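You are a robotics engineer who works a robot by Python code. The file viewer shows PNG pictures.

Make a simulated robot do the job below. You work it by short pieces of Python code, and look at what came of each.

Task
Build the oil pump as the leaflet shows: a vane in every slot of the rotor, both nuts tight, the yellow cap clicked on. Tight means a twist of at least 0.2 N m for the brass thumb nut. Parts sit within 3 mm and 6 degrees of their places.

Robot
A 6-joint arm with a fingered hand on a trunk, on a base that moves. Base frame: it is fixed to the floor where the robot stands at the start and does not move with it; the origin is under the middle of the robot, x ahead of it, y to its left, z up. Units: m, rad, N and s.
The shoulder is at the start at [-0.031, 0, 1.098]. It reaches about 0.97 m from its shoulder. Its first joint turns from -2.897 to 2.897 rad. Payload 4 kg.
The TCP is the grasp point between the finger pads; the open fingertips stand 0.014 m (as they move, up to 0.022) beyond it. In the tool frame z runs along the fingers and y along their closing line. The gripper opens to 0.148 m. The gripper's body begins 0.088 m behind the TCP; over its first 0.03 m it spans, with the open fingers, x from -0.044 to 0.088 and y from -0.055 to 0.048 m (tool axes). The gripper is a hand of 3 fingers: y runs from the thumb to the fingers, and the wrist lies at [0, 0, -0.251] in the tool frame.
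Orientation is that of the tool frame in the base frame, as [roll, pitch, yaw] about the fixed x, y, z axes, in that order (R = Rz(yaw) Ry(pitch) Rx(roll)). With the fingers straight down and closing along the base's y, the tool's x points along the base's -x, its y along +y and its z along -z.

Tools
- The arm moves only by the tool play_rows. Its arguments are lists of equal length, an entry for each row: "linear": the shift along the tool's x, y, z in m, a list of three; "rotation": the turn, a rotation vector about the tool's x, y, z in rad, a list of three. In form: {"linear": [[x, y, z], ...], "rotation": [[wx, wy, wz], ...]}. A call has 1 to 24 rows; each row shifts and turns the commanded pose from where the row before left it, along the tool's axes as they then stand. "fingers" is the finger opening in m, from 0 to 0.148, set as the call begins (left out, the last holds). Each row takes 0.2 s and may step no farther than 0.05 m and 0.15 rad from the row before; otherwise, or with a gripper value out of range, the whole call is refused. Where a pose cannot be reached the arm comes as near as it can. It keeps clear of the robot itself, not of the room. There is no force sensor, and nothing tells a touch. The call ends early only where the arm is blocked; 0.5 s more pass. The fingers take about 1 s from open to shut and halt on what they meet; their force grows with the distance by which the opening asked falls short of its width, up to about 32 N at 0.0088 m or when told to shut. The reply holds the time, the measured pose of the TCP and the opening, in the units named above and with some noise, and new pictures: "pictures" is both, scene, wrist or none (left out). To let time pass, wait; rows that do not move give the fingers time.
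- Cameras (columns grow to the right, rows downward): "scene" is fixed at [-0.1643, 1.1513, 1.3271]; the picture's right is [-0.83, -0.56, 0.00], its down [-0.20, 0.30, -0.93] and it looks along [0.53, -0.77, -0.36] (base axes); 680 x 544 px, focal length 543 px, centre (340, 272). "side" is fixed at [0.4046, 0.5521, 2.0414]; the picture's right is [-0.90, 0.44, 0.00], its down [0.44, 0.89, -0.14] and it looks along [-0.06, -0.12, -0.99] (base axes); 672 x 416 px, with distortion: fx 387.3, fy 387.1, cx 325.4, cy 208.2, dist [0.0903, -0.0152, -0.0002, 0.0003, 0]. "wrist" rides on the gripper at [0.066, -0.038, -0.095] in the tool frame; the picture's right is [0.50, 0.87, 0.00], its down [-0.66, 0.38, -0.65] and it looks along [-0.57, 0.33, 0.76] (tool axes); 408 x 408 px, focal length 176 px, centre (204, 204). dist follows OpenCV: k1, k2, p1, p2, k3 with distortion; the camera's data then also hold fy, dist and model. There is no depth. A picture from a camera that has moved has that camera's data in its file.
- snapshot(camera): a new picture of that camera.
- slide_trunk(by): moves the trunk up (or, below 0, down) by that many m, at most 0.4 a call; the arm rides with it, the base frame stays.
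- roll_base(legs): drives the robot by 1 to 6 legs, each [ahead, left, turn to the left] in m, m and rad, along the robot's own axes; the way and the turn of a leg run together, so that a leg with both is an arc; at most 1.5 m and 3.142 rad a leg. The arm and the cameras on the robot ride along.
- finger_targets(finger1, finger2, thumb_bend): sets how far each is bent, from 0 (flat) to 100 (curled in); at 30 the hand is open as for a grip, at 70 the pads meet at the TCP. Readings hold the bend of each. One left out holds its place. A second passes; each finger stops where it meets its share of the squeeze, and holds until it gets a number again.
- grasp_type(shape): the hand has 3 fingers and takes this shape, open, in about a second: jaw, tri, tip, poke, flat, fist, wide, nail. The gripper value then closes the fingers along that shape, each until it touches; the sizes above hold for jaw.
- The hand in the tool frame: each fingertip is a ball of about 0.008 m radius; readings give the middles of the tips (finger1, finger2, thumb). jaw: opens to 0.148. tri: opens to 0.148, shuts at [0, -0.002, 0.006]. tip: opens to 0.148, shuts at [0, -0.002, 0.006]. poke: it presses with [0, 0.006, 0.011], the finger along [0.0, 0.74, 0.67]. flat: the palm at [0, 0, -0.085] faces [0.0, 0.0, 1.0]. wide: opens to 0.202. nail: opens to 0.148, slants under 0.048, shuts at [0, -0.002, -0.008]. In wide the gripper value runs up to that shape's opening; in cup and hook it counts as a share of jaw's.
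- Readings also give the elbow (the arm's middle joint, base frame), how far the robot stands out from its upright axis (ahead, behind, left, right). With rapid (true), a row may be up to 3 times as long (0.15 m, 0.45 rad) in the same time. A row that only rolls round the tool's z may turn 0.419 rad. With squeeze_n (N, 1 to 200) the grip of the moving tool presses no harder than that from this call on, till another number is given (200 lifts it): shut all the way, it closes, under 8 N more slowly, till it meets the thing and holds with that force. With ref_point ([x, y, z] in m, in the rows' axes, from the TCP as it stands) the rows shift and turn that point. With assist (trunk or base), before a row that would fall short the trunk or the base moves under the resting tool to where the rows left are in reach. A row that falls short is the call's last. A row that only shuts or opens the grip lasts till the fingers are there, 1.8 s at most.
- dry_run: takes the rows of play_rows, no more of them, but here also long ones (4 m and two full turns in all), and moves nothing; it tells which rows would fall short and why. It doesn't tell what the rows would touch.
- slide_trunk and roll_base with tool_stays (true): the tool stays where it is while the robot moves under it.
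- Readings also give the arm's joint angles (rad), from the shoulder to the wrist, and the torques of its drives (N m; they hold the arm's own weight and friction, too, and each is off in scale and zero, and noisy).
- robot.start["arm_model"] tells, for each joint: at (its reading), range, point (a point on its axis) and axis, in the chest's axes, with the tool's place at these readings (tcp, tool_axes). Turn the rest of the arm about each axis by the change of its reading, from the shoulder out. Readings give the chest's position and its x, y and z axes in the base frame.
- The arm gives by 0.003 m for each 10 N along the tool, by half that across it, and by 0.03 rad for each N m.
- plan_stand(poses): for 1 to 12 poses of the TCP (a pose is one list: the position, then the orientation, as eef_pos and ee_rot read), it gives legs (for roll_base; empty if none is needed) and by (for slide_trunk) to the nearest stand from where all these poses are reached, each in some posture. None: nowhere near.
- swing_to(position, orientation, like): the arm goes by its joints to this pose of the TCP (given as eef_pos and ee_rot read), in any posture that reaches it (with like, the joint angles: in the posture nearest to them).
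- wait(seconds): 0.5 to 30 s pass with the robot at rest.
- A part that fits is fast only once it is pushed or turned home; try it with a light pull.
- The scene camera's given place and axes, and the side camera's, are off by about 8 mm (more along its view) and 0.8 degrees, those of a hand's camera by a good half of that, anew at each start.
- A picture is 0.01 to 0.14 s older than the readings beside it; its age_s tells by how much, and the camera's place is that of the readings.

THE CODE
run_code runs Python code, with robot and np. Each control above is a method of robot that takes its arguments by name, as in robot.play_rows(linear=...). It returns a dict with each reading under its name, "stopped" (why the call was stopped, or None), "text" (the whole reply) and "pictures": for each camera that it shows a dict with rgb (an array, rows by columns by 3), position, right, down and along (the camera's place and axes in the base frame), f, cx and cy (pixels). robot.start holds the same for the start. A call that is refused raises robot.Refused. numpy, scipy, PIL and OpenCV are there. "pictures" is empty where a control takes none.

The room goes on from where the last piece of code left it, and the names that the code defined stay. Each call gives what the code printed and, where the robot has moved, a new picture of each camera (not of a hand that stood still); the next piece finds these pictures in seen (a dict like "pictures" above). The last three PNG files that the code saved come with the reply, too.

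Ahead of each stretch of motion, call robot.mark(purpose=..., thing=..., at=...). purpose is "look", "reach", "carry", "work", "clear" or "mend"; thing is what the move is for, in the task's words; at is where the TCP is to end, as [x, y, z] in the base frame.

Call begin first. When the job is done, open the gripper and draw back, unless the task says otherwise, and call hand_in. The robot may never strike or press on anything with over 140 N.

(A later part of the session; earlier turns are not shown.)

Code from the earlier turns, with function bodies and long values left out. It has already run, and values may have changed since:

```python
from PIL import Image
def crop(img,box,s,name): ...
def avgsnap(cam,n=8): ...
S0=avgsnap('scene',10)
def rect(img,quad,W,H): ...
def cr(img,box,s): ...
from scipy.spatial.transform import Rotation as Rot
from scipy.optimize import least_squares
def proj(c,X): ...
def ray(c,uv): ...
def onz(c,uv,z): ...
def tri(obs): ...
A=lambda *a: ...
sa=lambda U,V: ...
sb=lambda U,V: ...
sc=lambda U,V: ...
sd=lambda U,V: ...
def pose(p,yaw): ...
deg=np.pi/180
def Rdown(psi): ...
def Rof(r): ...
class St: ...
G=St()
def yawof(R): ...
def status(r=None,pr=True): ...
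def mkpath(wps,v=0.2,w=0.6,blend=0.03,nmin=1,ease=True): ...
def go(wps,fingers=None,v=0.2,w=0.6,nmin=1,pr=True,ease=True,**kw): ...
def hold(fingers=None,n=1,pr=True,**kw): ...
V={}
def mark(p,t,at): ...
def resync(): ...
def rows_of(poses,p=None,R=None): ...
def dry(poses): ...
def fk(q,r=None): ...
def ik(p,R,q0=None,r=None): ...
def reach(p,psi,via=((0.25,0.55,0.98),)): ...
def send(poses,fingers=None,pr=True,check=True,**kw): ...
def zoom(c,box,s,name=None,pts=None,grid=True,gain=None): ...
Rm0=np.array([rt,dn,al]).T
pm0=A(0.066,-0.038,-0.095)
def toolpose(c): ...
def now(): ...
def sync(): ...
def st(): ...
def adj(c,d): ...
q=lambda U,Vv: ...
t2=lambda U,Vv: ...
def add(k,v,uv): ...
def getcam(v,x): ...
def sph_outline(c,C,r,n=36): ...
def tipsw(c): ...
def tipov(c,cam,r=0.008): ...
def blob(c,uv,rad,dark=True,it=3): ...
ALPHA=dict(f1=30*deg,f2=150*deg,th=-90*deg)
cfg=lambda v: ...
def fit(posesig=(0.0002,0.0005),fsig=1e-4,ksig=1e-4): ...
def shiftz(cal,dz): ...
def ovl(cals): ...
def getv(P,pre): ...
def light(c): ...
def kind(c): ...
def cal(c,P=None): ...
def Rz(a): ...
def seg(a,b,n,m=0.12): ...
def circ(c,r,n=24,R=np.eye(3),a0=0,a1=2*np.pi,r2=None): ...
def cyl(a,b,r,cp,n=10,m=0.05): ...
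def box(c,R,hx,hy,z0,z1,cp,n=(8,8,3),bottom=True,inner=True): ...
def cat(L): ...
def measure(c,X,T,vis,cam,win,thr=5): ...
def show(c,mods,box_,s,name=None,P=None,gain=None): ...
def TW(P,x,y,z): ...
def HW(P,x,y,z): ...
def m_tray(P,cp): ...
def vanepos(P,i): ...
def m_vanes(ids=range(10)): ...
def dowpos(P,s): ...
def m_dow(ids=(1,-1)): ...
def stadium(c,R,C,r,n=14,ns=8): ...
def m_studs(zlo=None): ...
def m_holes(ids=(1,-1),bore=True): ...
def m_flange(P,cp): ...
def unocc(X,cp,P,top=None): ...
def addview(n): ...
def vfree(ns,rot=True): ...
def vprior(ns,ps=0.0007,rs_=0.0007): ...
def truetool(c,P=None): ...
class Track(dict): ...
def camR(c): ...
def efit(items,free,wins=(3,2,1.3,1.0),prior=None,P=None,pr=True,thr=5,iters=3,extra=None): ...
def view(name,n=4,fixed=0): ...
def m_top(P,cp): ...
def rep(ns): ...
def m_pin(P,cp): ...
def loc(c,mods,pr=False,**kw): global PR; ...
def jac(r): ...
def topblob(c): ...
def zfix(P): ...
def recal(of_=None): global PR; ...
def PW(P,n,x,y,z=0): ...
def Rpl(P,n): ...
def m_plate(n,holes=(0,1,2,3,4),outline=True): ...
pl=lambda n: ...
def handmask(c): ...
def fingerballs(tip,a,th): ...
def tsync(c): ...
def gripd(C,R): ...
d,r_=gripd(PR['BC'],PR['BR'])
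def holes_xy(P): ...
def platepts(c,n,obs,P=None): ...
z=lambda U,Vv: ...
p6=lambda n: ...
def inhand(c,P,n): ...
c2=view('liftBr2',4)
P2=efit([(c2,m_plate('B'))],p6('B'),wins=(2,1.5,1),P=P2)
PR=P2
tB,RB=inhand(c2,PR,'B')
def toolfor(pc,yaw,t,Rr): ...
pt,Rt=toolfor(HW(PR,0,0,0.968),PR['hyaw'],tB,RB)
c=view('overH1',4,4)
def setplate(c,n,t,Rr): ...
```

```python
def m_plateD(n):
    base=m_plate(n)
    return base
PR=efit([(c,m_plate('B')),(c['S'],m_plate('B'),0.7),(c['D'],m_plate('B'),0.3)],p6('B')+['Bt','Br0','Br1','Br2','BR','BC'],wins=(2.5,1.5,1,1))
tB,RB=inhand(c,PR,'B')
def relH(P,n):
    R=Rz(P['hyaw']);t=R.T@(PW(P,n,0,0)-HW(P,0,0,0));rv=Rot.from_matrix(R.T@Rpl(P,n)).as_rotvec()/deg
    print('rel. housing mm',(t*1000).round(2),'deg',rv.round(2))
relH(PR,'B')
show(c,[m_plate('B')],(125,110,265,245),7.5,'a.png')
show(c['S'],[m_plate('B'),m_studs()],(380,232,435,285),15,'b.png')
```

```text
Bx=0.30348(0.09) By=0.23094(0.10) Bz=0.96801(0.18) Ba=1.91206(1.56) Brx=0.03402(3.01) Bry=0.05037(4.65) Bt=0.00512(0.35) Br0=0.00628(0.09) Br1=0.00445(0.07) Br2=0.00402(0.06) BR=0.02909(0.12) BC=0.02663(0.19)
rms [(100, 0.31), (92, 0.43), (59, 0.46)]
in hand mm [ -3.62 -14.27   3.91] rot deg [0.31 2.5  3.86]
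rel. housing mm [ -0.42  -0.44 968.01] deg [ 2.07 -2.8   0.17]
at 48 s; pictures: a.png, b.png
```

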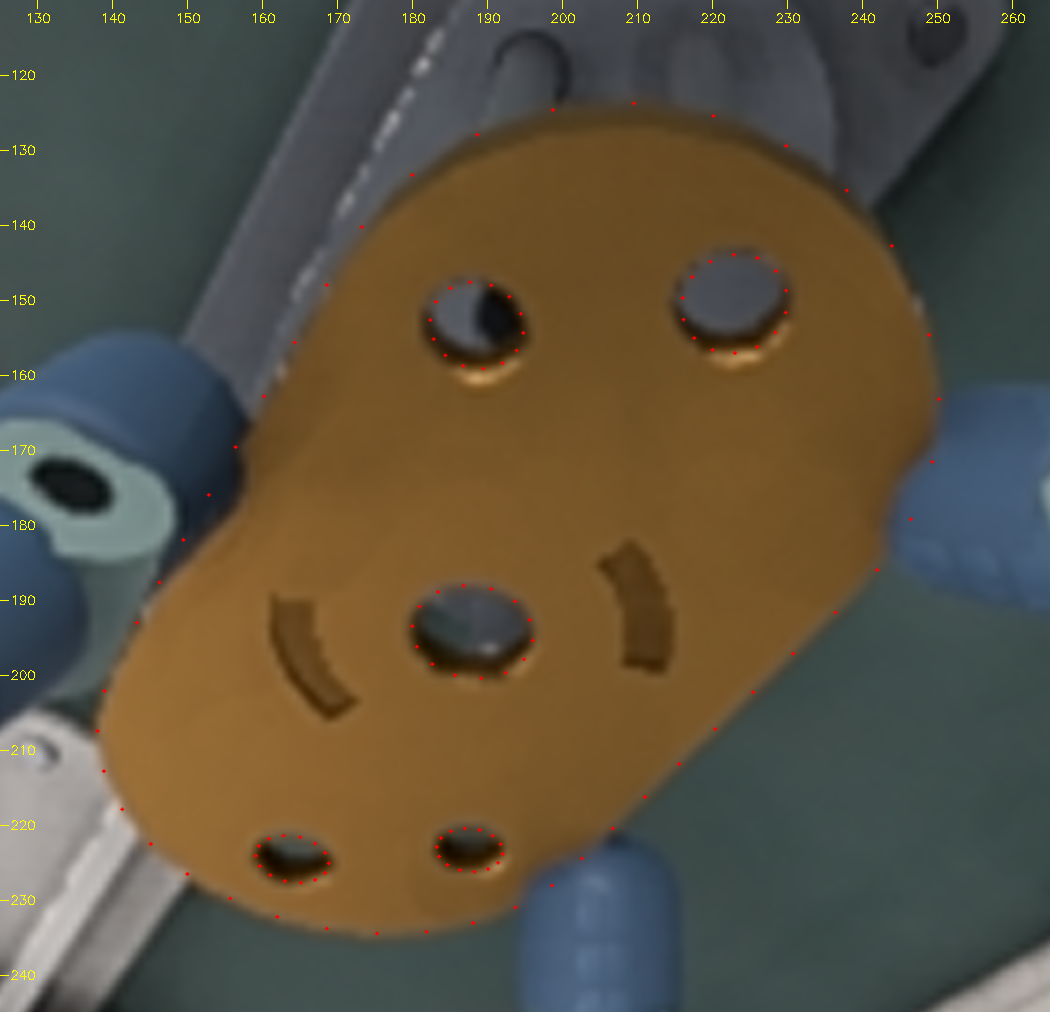

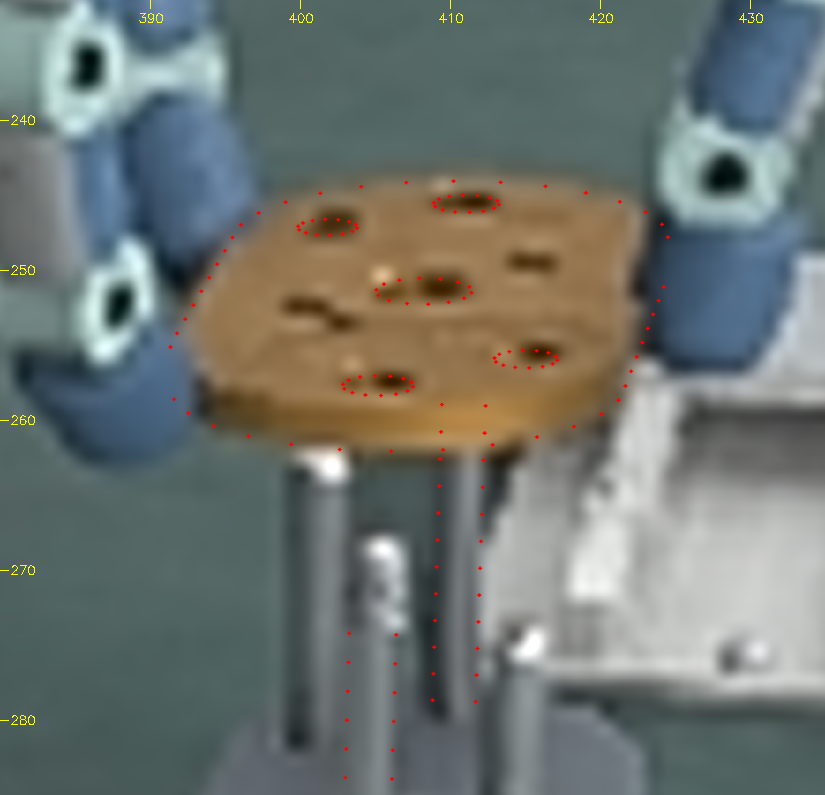

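```python
def cmdfor(c,p,R):
    p_,R_=truetool(c); pc,Rc=c['cmd']; return pc+(p-p_), R@R_.T@Rc
def platewp(c,z,t,Rr,v=None,yaw=None):
    w=cmdfor(c,*toolfor(HW(PR,0,0,z),PR['hyaw'] if yaw is None else yaw,t,Rr)); return w+(v,) if v else w
go([platewp(c,0.962,tB,RB,0.02),platewp(c,0.942,tB,RB,0.03)],w=0.15); st()
c=view('overH2',4,3); p_,R_=loc(c,[m_flange]); setplate(c,'B',tB,RB)
PR=efit([(c,m_plate('B')),(c['S'],m_plate('B'),0.7),(c['D'],m_plate('B'),0.3)],p6('B'),wins=(2.5,1.5,1,1))
tB,RB=inhand(c,PR,'B'); relH(PR,'B')
show(c,[m_plate('B'),m_flange],(125,80,275,245),6.5,'a.png')
show(c['S'],[m_plate('B')],(380,245,435,305),15,'b.png')
```

```text
t=49.5 pos=[0.315  0.2403 0.9448] yaw=113.22 meas-cmd(mm)=[ 0.92 -0.39 -0.6 ] rot(deg)=[ 0.24  0.04 -0.12] open=0.0714 j=[-0.661, 0.244, 0.0, 2.07, -0.208, 0.726, 0.41] stop=None
  cam-tool [0.3146 0.2396 0.9452] yaw 112.97 tilt [ 1.04 -2.41] true-cmd mm [ 0.56 -1.06 -0.17] deg [ 0.11  0.07 -0.37] tips [[0.0335, 0.0204, 0.005], [-0.0347, 0.0187, 0.0069], [-0.0008, -0.0479, 0.0062]] tq [-1.64, -13.8, 0.61, -4.8, -0.25, -0.23, -0.14]
overH2 [0.3155 0.2399 0.9452] cam [-0.82 -0.31  0.01] eef [-0.46  0.36 -0.43] cmd [-1.38  0.74  0.18] tilt [ 1.05 -2.41] yaw 112.98
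Bx=0.30366(0.09) By=0.23096(0.09) Bz=0.94162(0.14) Ba=1.90399(1.79) Brx=-0.00410(2.86) Bry=0.00483(4.36)
rms [(96, 0.44), (90, 0.41), (42, 0.44)]
in hand mm [ -3.49 -14.37   3.76] rot deg [0.45 2.51 3.88]
rel. housing mm [ -0.46  -0.62 941.62] deg [ 0.34  0.13 -0.29]
at 50 s; pictures: scene, wrist, side, a.png, b.png
```

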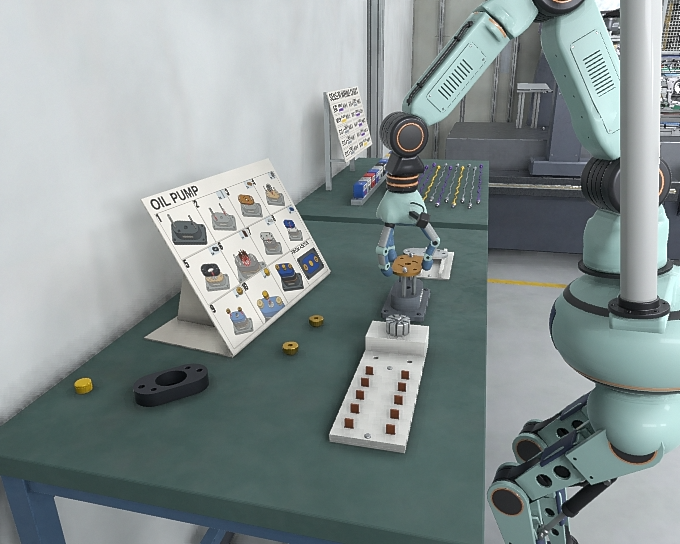

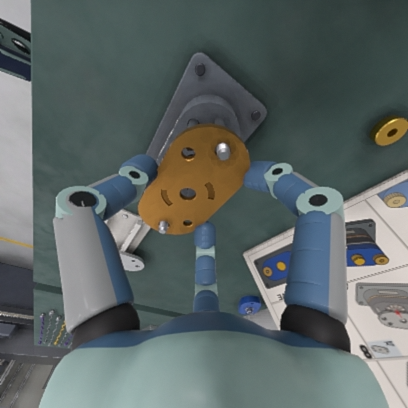

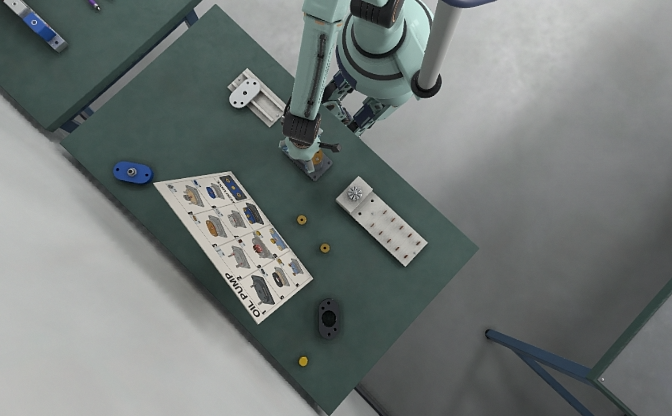

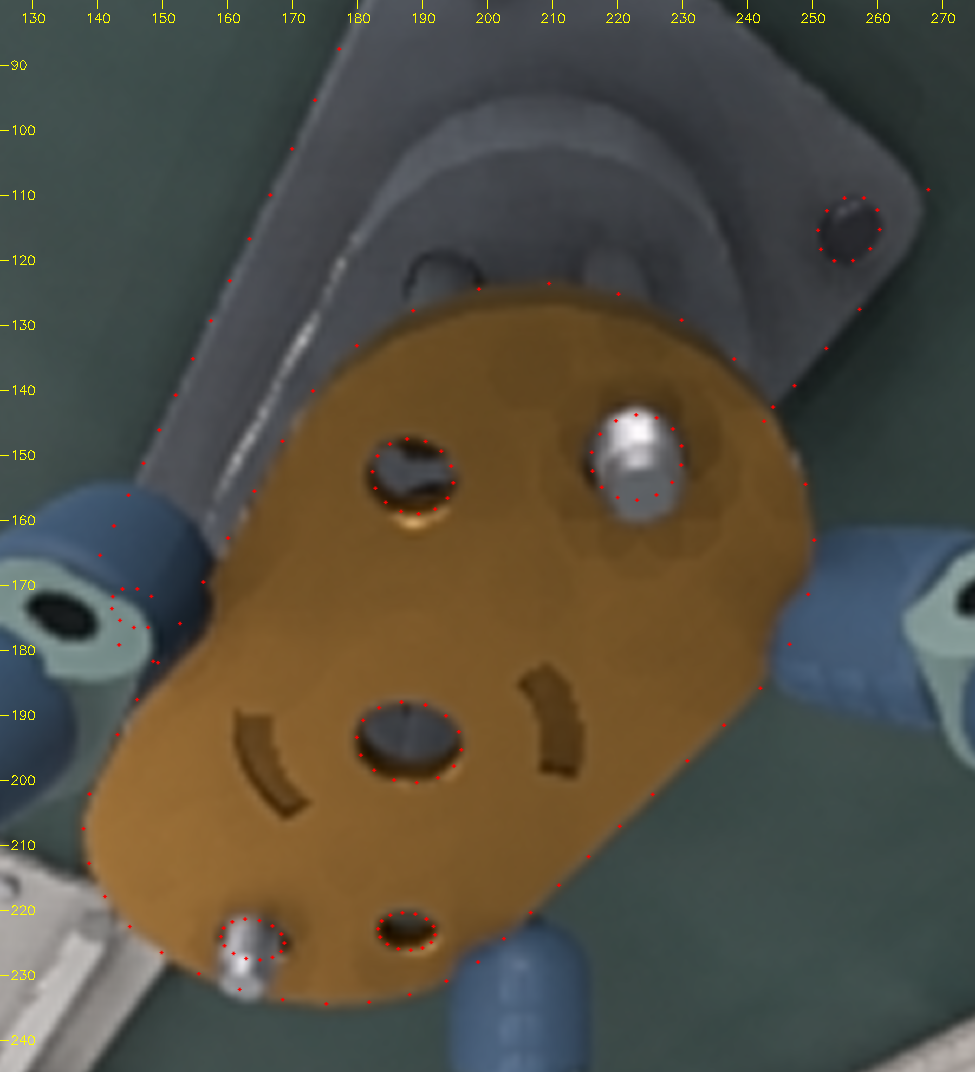

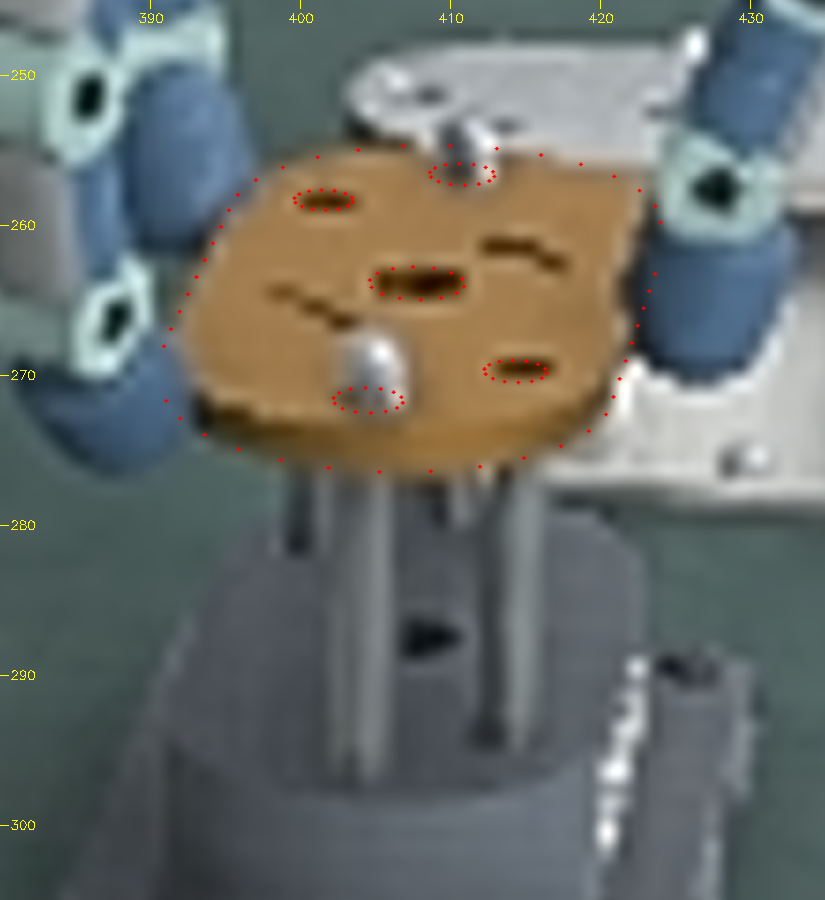

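```python
off=A(0.0003,-0.0001,0)
def W2(z,v):
    p,R,_=platewp(c,z,tB,RB,v); return (p+off,R,v)
go([W2(0.937,0.02),W2(0.922,0.025)],w=0.15,pr=False); e=st()
c2=view('overH3',3,0); p_,R_=loc(c2,[m_flange]); setplate(c2,'B',tB,RB)
PR=efit([(c2,m_plate('B',(0,)))],p6('B'),wins=(2.5,1.5,1,1)); inhand(c2,PR,'B'); relH(PR,'B')
show(c2,[m_plate('B'),m_flange],(125,80,275,255),6,'a.png')
```

```text
cam-tool [0.3149 0.2402 0.9255] yaw 113.48 tilt [ 1.16 -2.25] true-cmd mm [ 1.37 -0.62 -0.37] deg [ 0.03  0.25 -0.15] tips [[0.0335, 0.0204, 0.005], [-0.0338, 0.018, 0.0059], [-0.0008, -0.0479, 0.0062]] tq [-1.66, -13.76, 0.53, -4.64, -0.25, -0.27, -0.15]
overH3 [0.3153 0.2405 0.9257] cam [-0.33 -0.28 -0.16] eef [ 0.03  0.88 -0.07] cmd [-1.7   0.34  0.21] tilt [ 1.16 -2.25] yaw 113.48
Bx=0.30364(0.14) By=0.23116(0.16) Bz=0.92175(0.26) Ba=1.91055(4.49) Brx=-0.00148(3.95) Bry=-0.00937(8.85)
rms [(43, 0.28)]
in hand mm [ -3.77 -14.41   4.04] rot deg [-0.21  2.24  4.03]
rel. housing mm [ -0.27  -0.67 921.75] deg [-0.48  0.26  0.08]
at 51 s; pictures: scene, wrist, side, a.png
```

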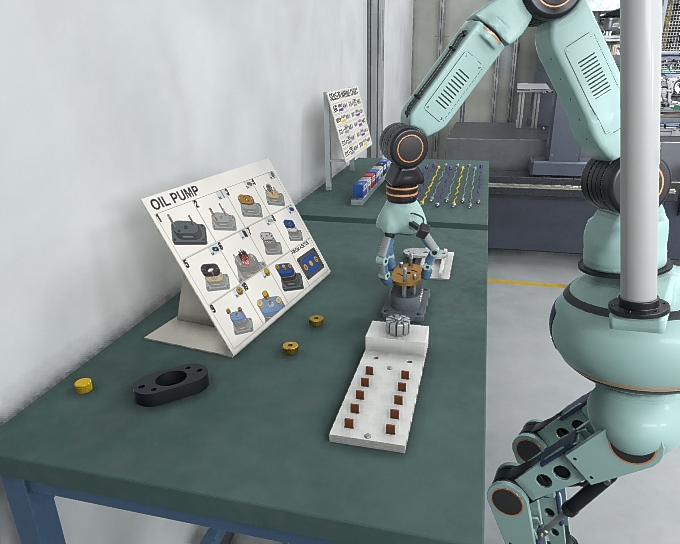

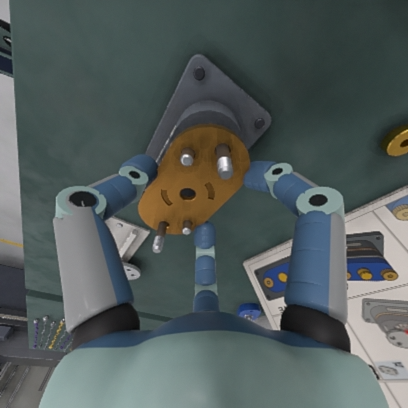

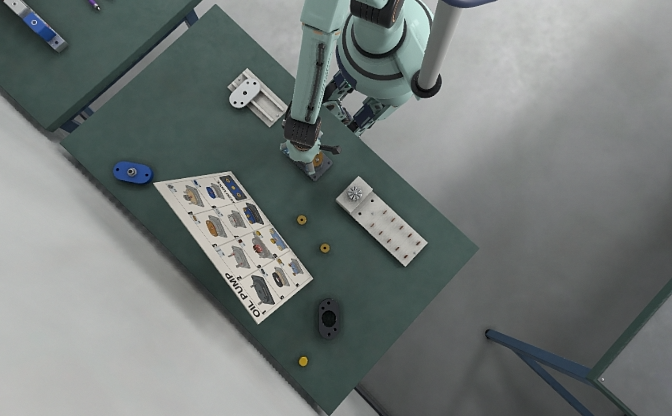

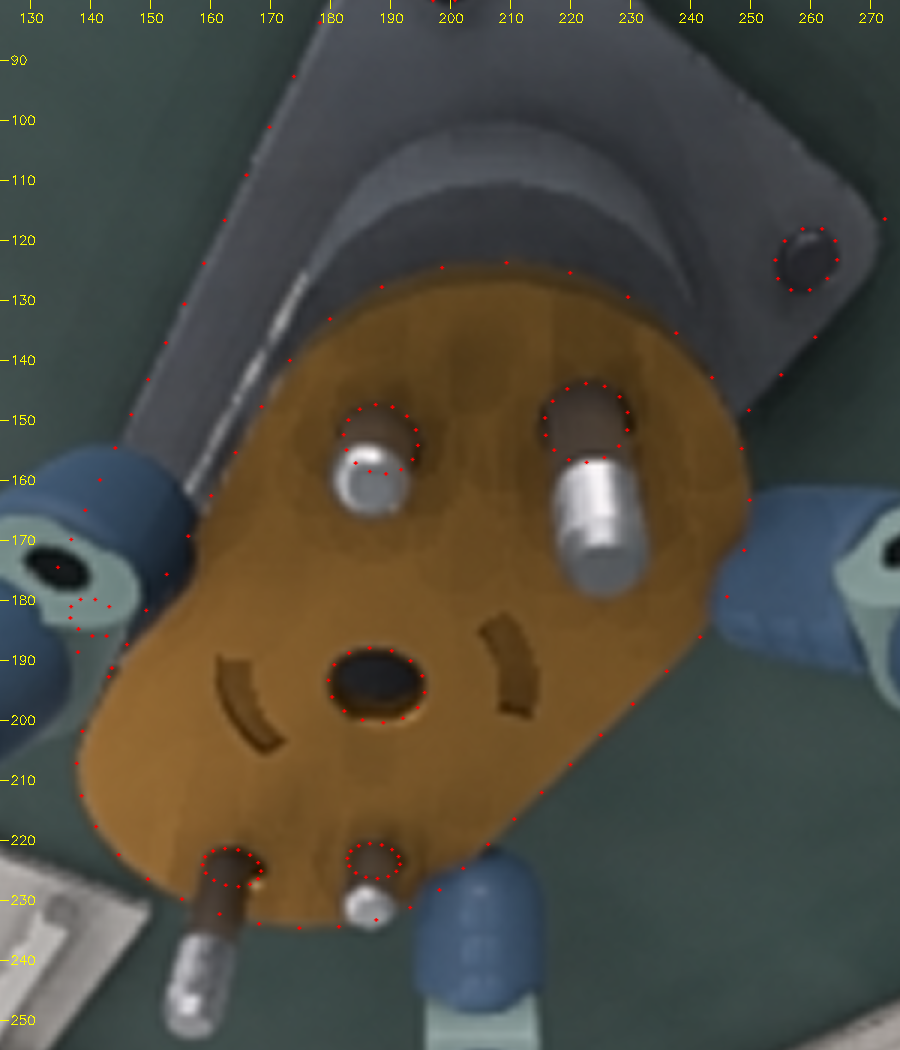

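```python
go([(G.p+A(0,0,-0.022),None,0.04),(G.p+A(0,0,-0.0265),None,0.02)],pr=False); e=st()
mark('clear','bronze port plate',G.p+A(0,0,0.08))
hold(fingers=0.092)
c=view('setB',4,3); p_,R_=loc(c,[m_flange])
PR.update(Bx=PR['hx'],By=PR['hy'],Bz=0.895,Ba=PR['hyaw'],Brx=0,Bry=0)
PR=efit([(c,m_plate('B',(0,))),(c['S'],m_plate('B',(0,)),0.7)],p6('B'),wins=(2.5,1.5,1,1)); relH(PR,'B')
show(c,[m_plate('B'),m_flange],(105,80,295,265),5.5,'a.png')
o=[zoom(V['atB'],(138,195,198,255),10),zoom(V['inN1'],(348,80,408,160),7.5)]
Image.fromarray(np.hstack(o)).save('b.png')
o=[zoom(V['overN'],(330,75,408,150),8),zoom(c['S'],(380,305,420,345),15)]
Image.fromarray(np.hstack(o)).save('c.png')
```

```text
cam-tool [0.3149 0.2402 0.9004] yaw 113.59 tilt [ 1.06 -2.2 ] true-cmd mm [ 1.29 -0.62  0.98] deg [ 0.08  0.36 -0.04] tips [[0.0324, 0.0202, 0.0056], [-0.0335, 0.0189, 0.0061], [-0.0008, -0.0479, 0.0062]] tq [-1.45, -13.82, 0.7, -3.25, -0.23, -0.18, -0.15]
t=53.6 pos=[0.3148 0.2422 0.8981] yaw=113.62 meas-cmd(mm)=[ 1.22  1.34 -1.28] rot(deg)=[ 0.31 -0.1   0.01] open=0.0928 j=[-0.653, 0.333, 0.0, 2.103, -0.246, 0.595, 0.442] stop=None
setB [0.3152 0.2407 0.8993] cam [-1.25 -0.03  0.38] eef [-0.41  1.54 -1.17] cmd [-1.63  0.2   0.11] tilt [ 1.58 -1.99] yaw 113.53
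Bx=0.30300(0.10) By=0.23144(0.10) Bz=0.89686(0.17) Ba=1.92310(3.89) Brx=-0.00110(3.56) Bry=-0.01307(7.86)
rms [(50, 0.43), (52, 0.5)]
rel. housing mm [  0.21  -0.15 896.86] deg [-0.68  0.31  0.8 ]
at 54 s; pictures: scene, wrist, side, a.png, b.png, c.png
```

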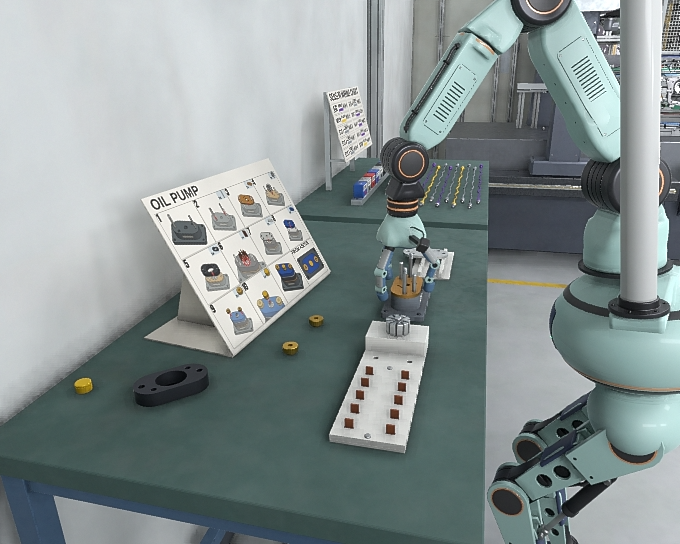

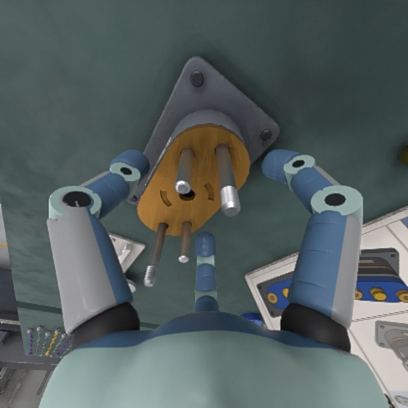

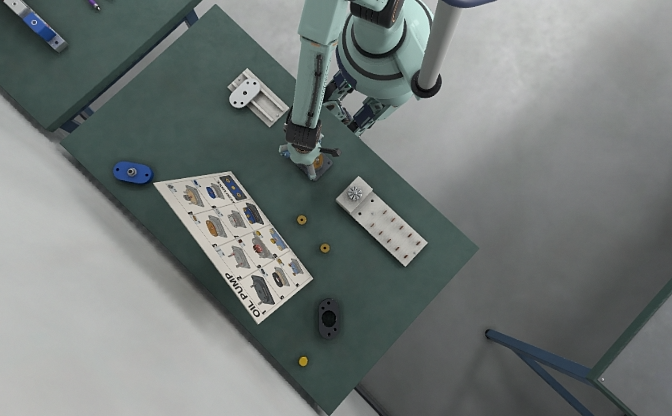

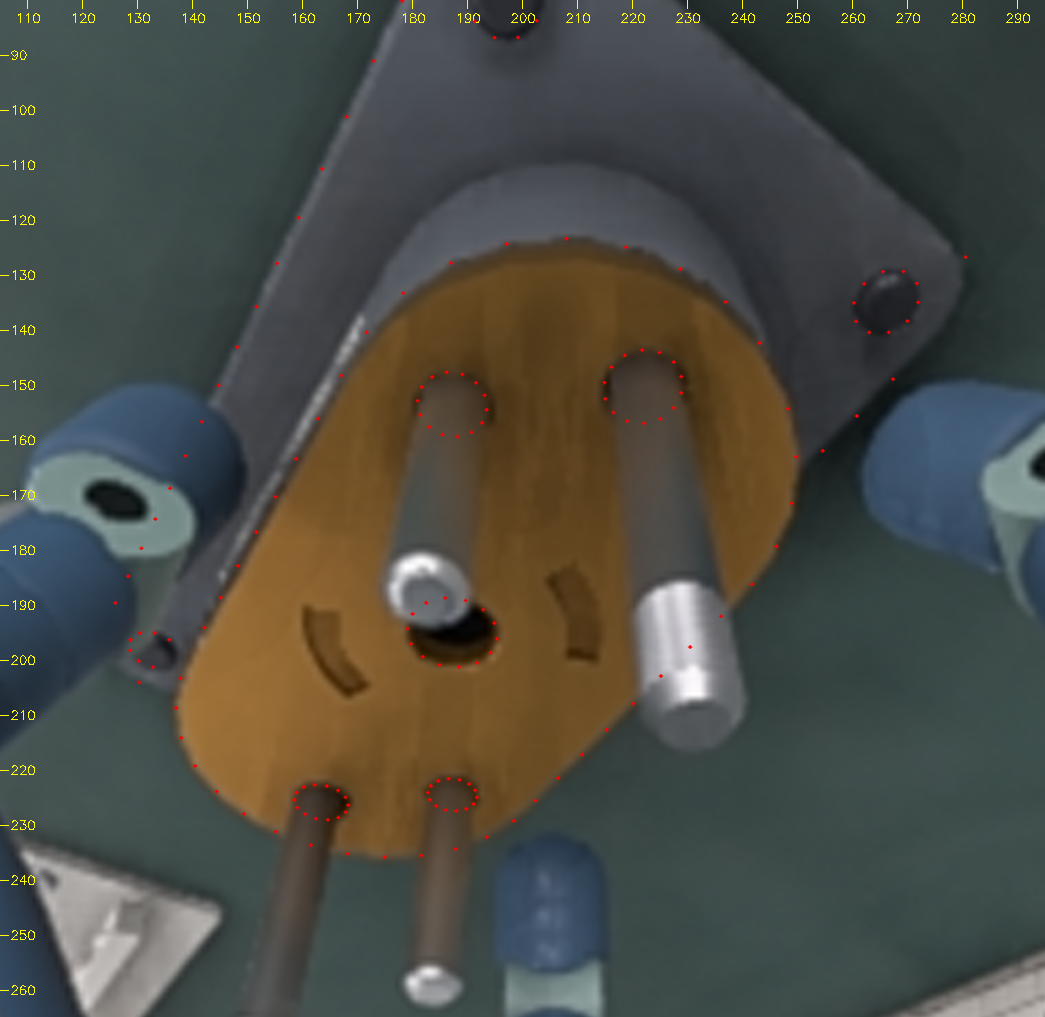

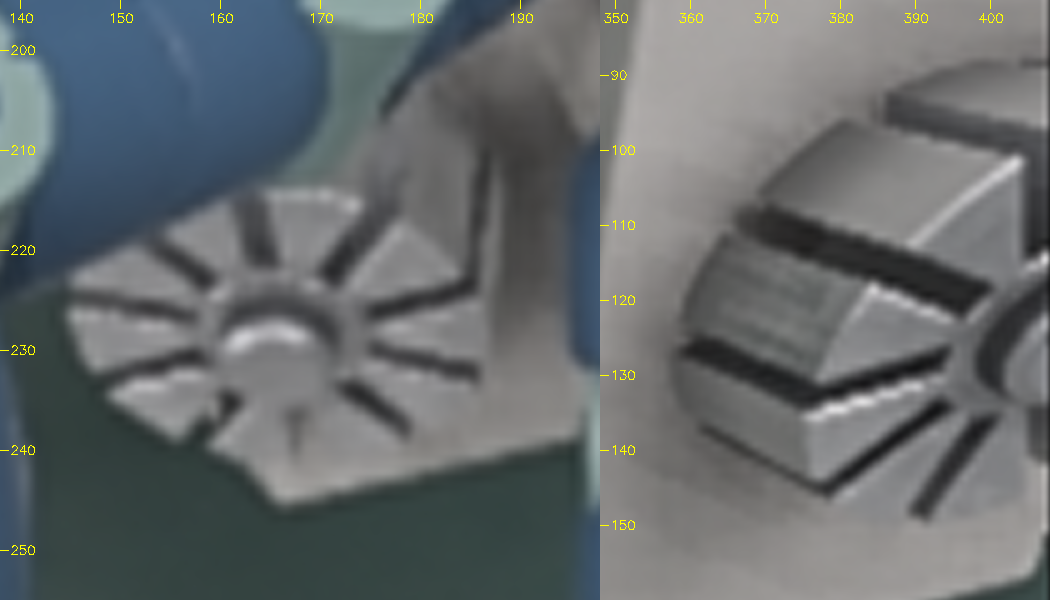

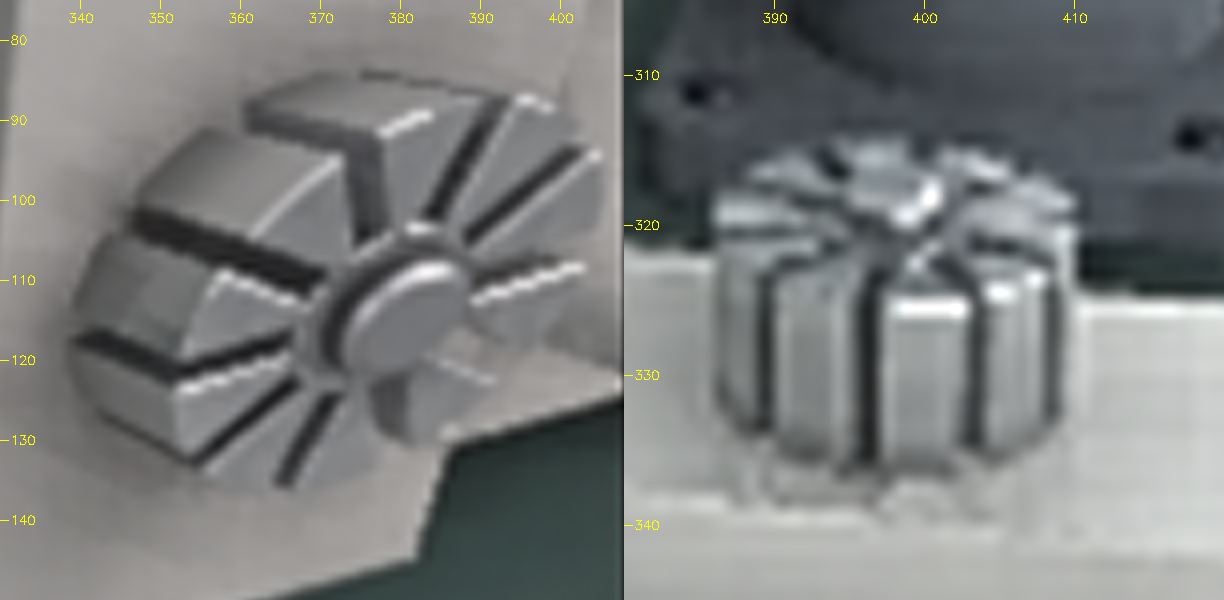

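```python
def m_rotor(n='R',slots=range(10),body=True,stub=True):
    def m(P,cp):
        R=Rpl(P,n);c=PW(P,n,0,0);o=[];ro,ri,w=P['Rro'],P['Rri'],P['Rw'];ez=R[:,2]
        def vis(X):   # hidden behind the stub?
            ok=np.ones(len(X),bool)
            for h in(P['Rsh']/2,P['Rsh']):
                q=(X+(cp-X)*((h-(X-c)@ez)/((cp-X)@ez))[:,None]-c)@R; ok&=np.hypot(q[:,0],q[:,1])>P['Rsr']+0.0007
            return ok
        for k in range(10):
            Rk=R@Rz(k*np.pi/5)
            if k in slots:
                for s in(1,-1):
                    X,T=seg(c+Rk@A(ri,s*w,0),c+Rk@A(ro,s*w,0),7,0.14);o.append((X,T,vis(X)))
                X,T=seg(c+Rk@A(ri,-w,0),c+Rk@A(ri,w,0),2,0.4);o.append((X,T,vis(X)))
                if body:
                    d=cp-(c+Rk[:,0]*ro);front=d@Rk[:,0]>0.3*np.linalg.norm(d[:2])
                    for s in(1,-1): o.append(seg(c+Rk@A(ro,s*w,0),c+Rk@A(ro,s*w,-P['Rh']),5,0.15)+(front,))
            if body:
                X,T=circ(c,ro,4,Rk,0.12,np.pi/5-0.12);front=((cp-X)*(X-c)).sum(1)>0
                o.append((X,T,~front));o.append((X-ez*P['Rh'],T,front))
        if stub:
            d=R.T@(cp-c);az=np.arctan2(d[1],d[0]);o.append(circ(c+ez*P['Rsh'],P['Rsr'],8,R,az-1.2,az+1.2));o.append(circ(c,P['Rsr'],8,R,az-1.2,az+1.2))
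        return o
    return m
rc=TW(PR,0.031,0,0)
PR.update(Rx=rc[0],Ry=rc[1],Rz=0.910,Ra=0,Rro=0.0195,Rri=0.008,Rw=0.0015,Rh=0.020,Rsh=0.005,Rsr=0.0055)
# slot phase from one slot end in the 'overN' picture
e=onz(cal(V['overN']),A(330+178/8,75+375/8),0.910)-rc; PR['Ra']=np.arctan2(e[1],e[0])%(np.pi/5); print(PR['Ra']/deg,np.hypot(*e[:2]))
for n in('inN1','atA'): addview(n)
rv=[V['overN'],V['overN2'],V['atB'],V['inN1'],V['tray1'],V['aboveB'],S0]
PR=efit([(c_,m_rotor()) for c_ in rv],'Rx Ry Rz Ra Rro Rri Rw Rh Rsh Rsr'.split(),wins=(2.5,1.5,1,1))
print('slot phase vs tray',((PR['Ra']-PR['tyaw'])/deg)%36)
o=[show(V['atB'],[m_rotor()],(138,195,198,255),10),show(V['overN'],[m_rotor()],(330,75,408,150),8)]
Image.fromarray(np.hstack(o)).save('b.png')
```

```text
1.8331624089218517 0.020856958161138296
Rx=0.23040(0.02) Ry=0.40743(0.02) Rz=0.91030(0.02) Ra=0.02594(0.93) Rro=0.02041(0.03) Rri=0.00876(0.04) Rw=0.00150(0.01) Rh=0.02167(0.09) Rsh=0.00353(0.11) Rsr=0.00584(0.07)
rms [(228, 0.28), (172, 0.35), (158, 0.33), (136, 0.44), (223, 0.41), (88, 0.41), (240, 0.44)]
slot phase vs tray 0.11922898324775133
at 54 s; pictures: b.png
```

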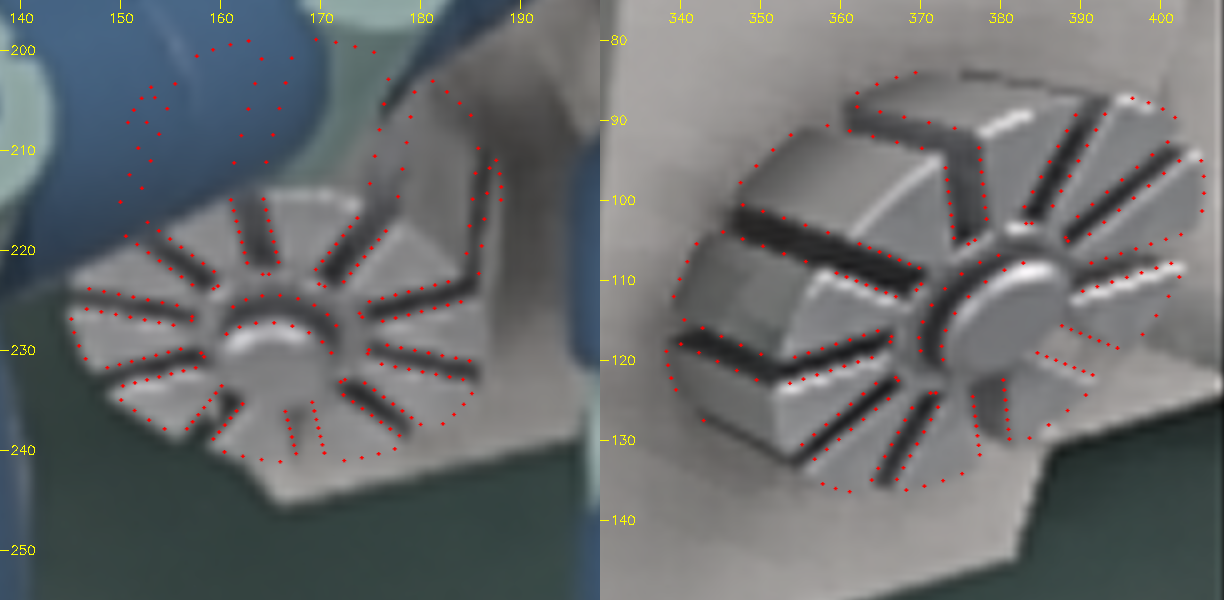

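```python
def camtool():
    return adj(dict(position=pm0,right=Rm0[:,0],down=Rm0[:,1],along=Rm0[:,2],f=175.8,cx=204,cy=204),getv(PR,'w'))
def discrz(uv,f,w):
    ct=camtool();a=ALPHA[f];er=A(np.cos(a),np.sin(a),0);et=A(-np.sin(a),np.cos(a),0);sg=np.sign(et@ct['position']);d=ray(ct,uv)
    X=ct['position']+d*(sg*w-et@ct['position'])/(d@et);return X@er,X[2]
for n,g in dict(overN=[(185.3,194.3),(141.5,206.5),(234.3,186.7),(270,208.3)],atB=[(171.8,188.2),(124.5,202),(248.5,180.8),(286,204)],aboveB=[(161.3,184.2),(113,200.4),(260,176.4),(299.7,201.5)],atBr=[(128.3,172.2),(77.5,199),(296.5,164),(334,199.3)],start=[(87.7,154.3),(82,199),(325.7,154.4),(336.1,199.8)]).items():
    c_=V[n];o=[]
    for uv,f,w,rad in zip(g,['th','th','f1','f1'],[0.0083,0.009,0.0083,0.009],[7,13,7,12]):
        o.append(np.round(np.array(discrz(blob(c_,uv,rad),f,w))*1000,1))
    tp=np.array(c_['r']['fingertips']);print(n,'tip r f1,th',np.hypot(*tp[0,:2]).round(4),np.hypot(*tp[2,:2]).round(4),'th d,m',o[0],o[1],'f d,m',o[2],o[3])
```

```text
overN tip r f1,th 0.0087 0.0094 th d,m [ 20.8 -13.8] [ 43.  -38.8] f d,m [26.1 -8.8] [ 41.4 -39.4]
atB tip r f1,th 0.0197 0.0207 th d,m [ 30.4 -13.5] [ 50.7 -40.2] f d,m [35.9 -9.3] [ 49.2 -40.6]
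aboveB tip r f1,th 0.028 0.0279 th d,m [ 37.4 -14. ] [ 56.  -41.9] f d,m [ 43.4 -10. ] [ 54.7 -42.1]
atBr tip r f1,th 0.0524 0.0534 th d,m [ 56.9 -16.2] [ 67.6 -48.1] f d,m [ 64.2 -13.8] [ 66.3 -47.8]
start tip r f1,th 0.0819 0.0815 th d,m [ 78.5 -16.1] [ 66.3 -47.2] f d,m [ 78.2 -16. ] [ 66.8 -48.2]
at 54 s; pictures: none, as the robot has not moved
```

```python
FT=dict(f=dict(r=[8.7,19.7,28,52.4,81.9],rd=[26.1,35.9,43.4,64.2,78.2],zd=[-8.8,-9.3,-10,-13.8,-16],rm=[41.4,49.2,54.7,66.3,66.8],zm=[-39.4,-40.6,-42.1,-47.8,-48.2]),
        th=dict(r=[9.4,20.7,27.9,53.4,81.5],rd=[20.8,30.4,37.4,56.9,78.5],zd=[-13.8,-13.5,-14,-16.2,-16.1],rm=[43,50.7,56,67.6,66.3],zm=[-38.8,-40.2,-41.9,-48.1,-47.2]))
def fingerballs(tip,a,th):
    er=A(np.cos(a),np.sin(a),0);r=np.hypot(tip[0],tip[1]);F=FT['th' if th else 'f'];g=lambda k:np.interp(r*1000,F['r'],F[k])/1000
    K=[(er*(r+0.0012)+A(0,0,tip[2]),0.009),(er*g('rd')+A(0,0,g('zd')),0.0095),(er*g('rm')+A(0,0,g('zm')),0.0105),(er*0.037+A(0,0,-0.088),0.011)];o=[]
    for (p1,r1),(p2,r2) in zip(K[:-1],K[1:]):
        for s in np.linspace(0,1,9): o.append((p1+(p2-p1)*s,r1+(r2-r1)*s))
    return o
def handballs(rs):
    L=[]
    for r,a,th in zip(rs,(30*deg,150*deg,-90*deg),(0,0,1)): L+=fingerballs(A(r,0,0.0057),a,th)
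    return np.array([l[0] for l in L]),np.array([l[1] for l in L])
PINS=[(0.044,0,0.004,0.9515),(-0.044,0,0.004,0.9515),(0.030,0.0171,0.00375,0.931),(-0.030,-0.0171,0.00375,0.931)]
def clear(p,R,HB,pins=PINS):
    X=HB[0]@R.T+p;m=1
    for x,y,r,zt in pins:
        dr=np.clip(np.hypot(X[:,0]-x,X[:,1]-y)-r,0,None);dz=np.clip(X[:,2]-zt,0,None);m=min(m,(np.hypot(dr,dz)-HB[1]).min())
    return m
HBc=handballs([0.010,0.010,0.009]);HBo=handballs([0.014]*3)
print('slot  thumb at +90 / -90 / out / in  (closed,open) mm')
for th in range(0,180,9):
    s=''
    for rel in(90,-90,0,180):
        pc=A(0.0148*np.cos(th*deg),0.0148*np.sin(th*deg),0.9275+0.0057);R=Rdown((th+rel-90)*deg)
        s+=f'  ({clear(pc,R,HBc)*1000:5.1f},{clear(pc,R,HBo)*1000:5.1f})'
    print(th,s)
```

```text
slot  thumb at +90 / -90 / out / in  (closed,open) mm
0   (  1.2,  1.3)  ( -4.1, -5.2)  ( -8.0, -9.6)  ( -5.4, -7.2)
9   ( -5.2, -5.0)  ( -7.1, -8.9)  ( -6.1, -6.6)  ( -3.3, -3.8)
18   ( -9.8, -9.6)  ( -7.1, -8.9)  ( -3.4, -5.5)  (  0.1,  0.2)
27   ( -8.7, -8.4)  ( -4.1, -4.3)  ( -5.6, -9.1)  ( -2.5, -2.3)
36   ( -5.7, -6.4)  (  0.2,  0.3)  ( -5.0, -7.9)  ( -8.4, -8.5)
45   ( -7.3, -9.1)  (  3.4,  2.7)  ( -2.0, -3.5)  ( -9.4, -9.8)
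54   ( -6.3, -8.2)  (  0.2, -1.2)  (  1.9,  1.4)  ( -4.5, -5.4)
63   ( -2.3, -3.2)  ( -1.1, -3.3)  (  6.2,  4.4)  ( -5.6, -7.7)
72   (  2.5,  2.0)  (  0.0, -2.7)  (  3.4,  0.9)  ( -4.5, -6.8)
81   (  7.2,  7.1)  (  2.2, -1.3)  (  1.6, -0.9)  ( -1.4, -3.1)
90   (  7.1,  5.5)  (  3.3, -0.6)  (  1.7, -0.5)  (  2.6,  1.4)
99   (  2.8,  0.7)  (  5.4,  1.5)  (  1.6, -0.9)  (  7.1,  6.3)
108   (  0.0, -2.7)  (  8.0,  4.4)  (  3.4,  0.9)  (  8.4,  8.2)
117   ( -1.1, -3.3)  ( 10.9,  7.8)  (  3.4,  1.2)  (  1.9,  1.5)
126   (  0.2, -1.2)  ( 11.7, 11.4)  (  3.3,  1.3)  ( -4.5, -5.3)
135   (  3.4,  2.7)  (  5.1,  5.3)  (  3.6,  2.0)  ( -9.4, -9.8)
144   (  4.5,  0.5)  ( -1.8, -1.5)  (  4.6,  3.5)  ( -8.4, -8.5)
153   (  2.7, -1.1)  ( -8.7, -8.4)  (  5.9,  5.3)  ( -2.5, -2.3)
162   (  1.9, -1.2)  ( -9.8, -9.6)  (  0.0, -0.0)  ( -2.8, -4.8)
171   (  2.0,  0.0)  ( -5.2, -5.0)  ( -6.1, -6.6)  ( -5.1, -7.2)
at 54 s; pictures: none, as the robot has not moved
```

```python
def radii(oy,rho,ox=0):
    # rotor axis at (ox,oy) in the tool frame
    o=[]
    for a in(30*deg,150*deg,-90*deg):
        e=A(np.cos(a),np.sin(a));c_=A(ox,oy);b=e@c_;o.append(b+np.sqrt(rho**2-c_@c_+b*b))
    return o
for oy in(0,-0.004,-0.006,-0.008,-0.010,-0.012):
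    rs_=radii(oy,0.0265);H1=handballs(rs_);H2=handballs([r+0.005 for r in rs_]);best=[]
    for psi in np.arange(0,180,2)*deg:
        R=Rdown(psi);p=A(0,0,0.918)-R@A(0,oy,0);best.append((round(min(clear(p,R,H1),clear(p,R,H2))*1000,1),round(psi/deg)))
    print(oy,np.round(rs_,4),sorted(best)[::-1][:4])
```

```text
0 [0.0265 0.0265 0.0265] [(np.float64(-3.2), 76), (np.float64(-3.2), 16), (np.float64(-3.4), 136), (np.float64(-3.6), 164)]
-0.004 [0.0243 0.0243 0.0305] [(np.float64(0.2), 16), (np.float64(-0.9), 14), (np.float64(-1.0), 18), (np.float64(-2.1), 12)]
-0.006 [0.023  0.023  0.0325] [(np.float64(2.0), 16), (np.float64(0.8), 14), (np.float64(0.7), 18), (np.float64(-0.4), 12)]
-0.008 [0.0216 0.0216 0.0345] [(np.float64(3.7), 16), (np.float64(2.5), 14), (np.float64(2.4), 18), (np.float64(1.3), 12)]
-0.01 [0.02   0.02   0.0365] [(np.float64(5.4), 16), (np.float64(4.2), 14), (np.float64(4.1), 18), (np.float64(3.0), 12)]
-0.012 [0.0184 0.0184 0.0385] [(np.float64(7.1), 16), (np.float64(5.9), 14), (np.float64(5.8), 18), (np.float64(4.7), 12)]
at 54 s; pictures: none, as the robot has not moved
```

```python
oy=-0.009; psiR=PR['hyaw']+16*deg; RR=Rdown(psiR)
print(clear(A(0,0,0.918)-Rdown(16*deg)@A(0,oy,0),Rdown(16*deg),handballs([0.043]*3)))
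tsync(V['setB'])
gR=A(PR['Rx'],PR['Ry'],0.910)-RR@A(0,oy,0)
go([((G.p[0],G.p[1],0.972),Rdown(115*deg))],v=0.14,pr=False)
mark('reach','rotor',gR)
go([((0.285,0.33,0.98),psiR),((gR[0],gR[1]-0.004,0.96),psiR),((gR[0],gR[1],0.94),psiR,0.08)],fingers=0.068); st()
c=view('aboveR',4,3); loc(c,[m_tray,m_vanes(),m_rotor()])
show(c,[m_rotor(),m_tray],(130,100,290,240),7,'a.png')
show(c['S'],[m_plate('B')],(380,245,435,325),10,'b.png')
```

```text
0.006392600580371393
t=57.1 pos=[0.2367 0.4134 0.9404] yaw=125.36 meas-cmd(mm)=[-1.04  0.76  0.4 ] rot(deg)=[-0.2   0.18 -0.02] open=0.0672 j=[-1.028, 0.442, 0.0, 1.819, -0.18, 0.813, 0.529] stop=None
  cam-tool [0.2371 0.4148 0.9394] yaw 125.39 tilt [-0.31 -0.03] true-cmd mm [-0.65  2.2  -0.55] deg [-0.03  0.31  0.01] tips [[0.0358, 0.0212, 0.0055], [-0.0356, 0.0214, 0.0056], [0.0005, -0.0423, 0.0055]] tq [-2.53, -15.07, 0.77, -4.68, -0.09, -0.32, -0.14]
aboveR [0.2374 0.4145 0.9402] cam [-0.29  0.3  -0.79] eef [-0.68 -1.14  0.16] cmd [ 0.36 -1.9  -0.24] tilt [-0.3  -0.05] yaw 125.4
at 57 s; pictures: scene, wrist, side, a.png, b.png
```

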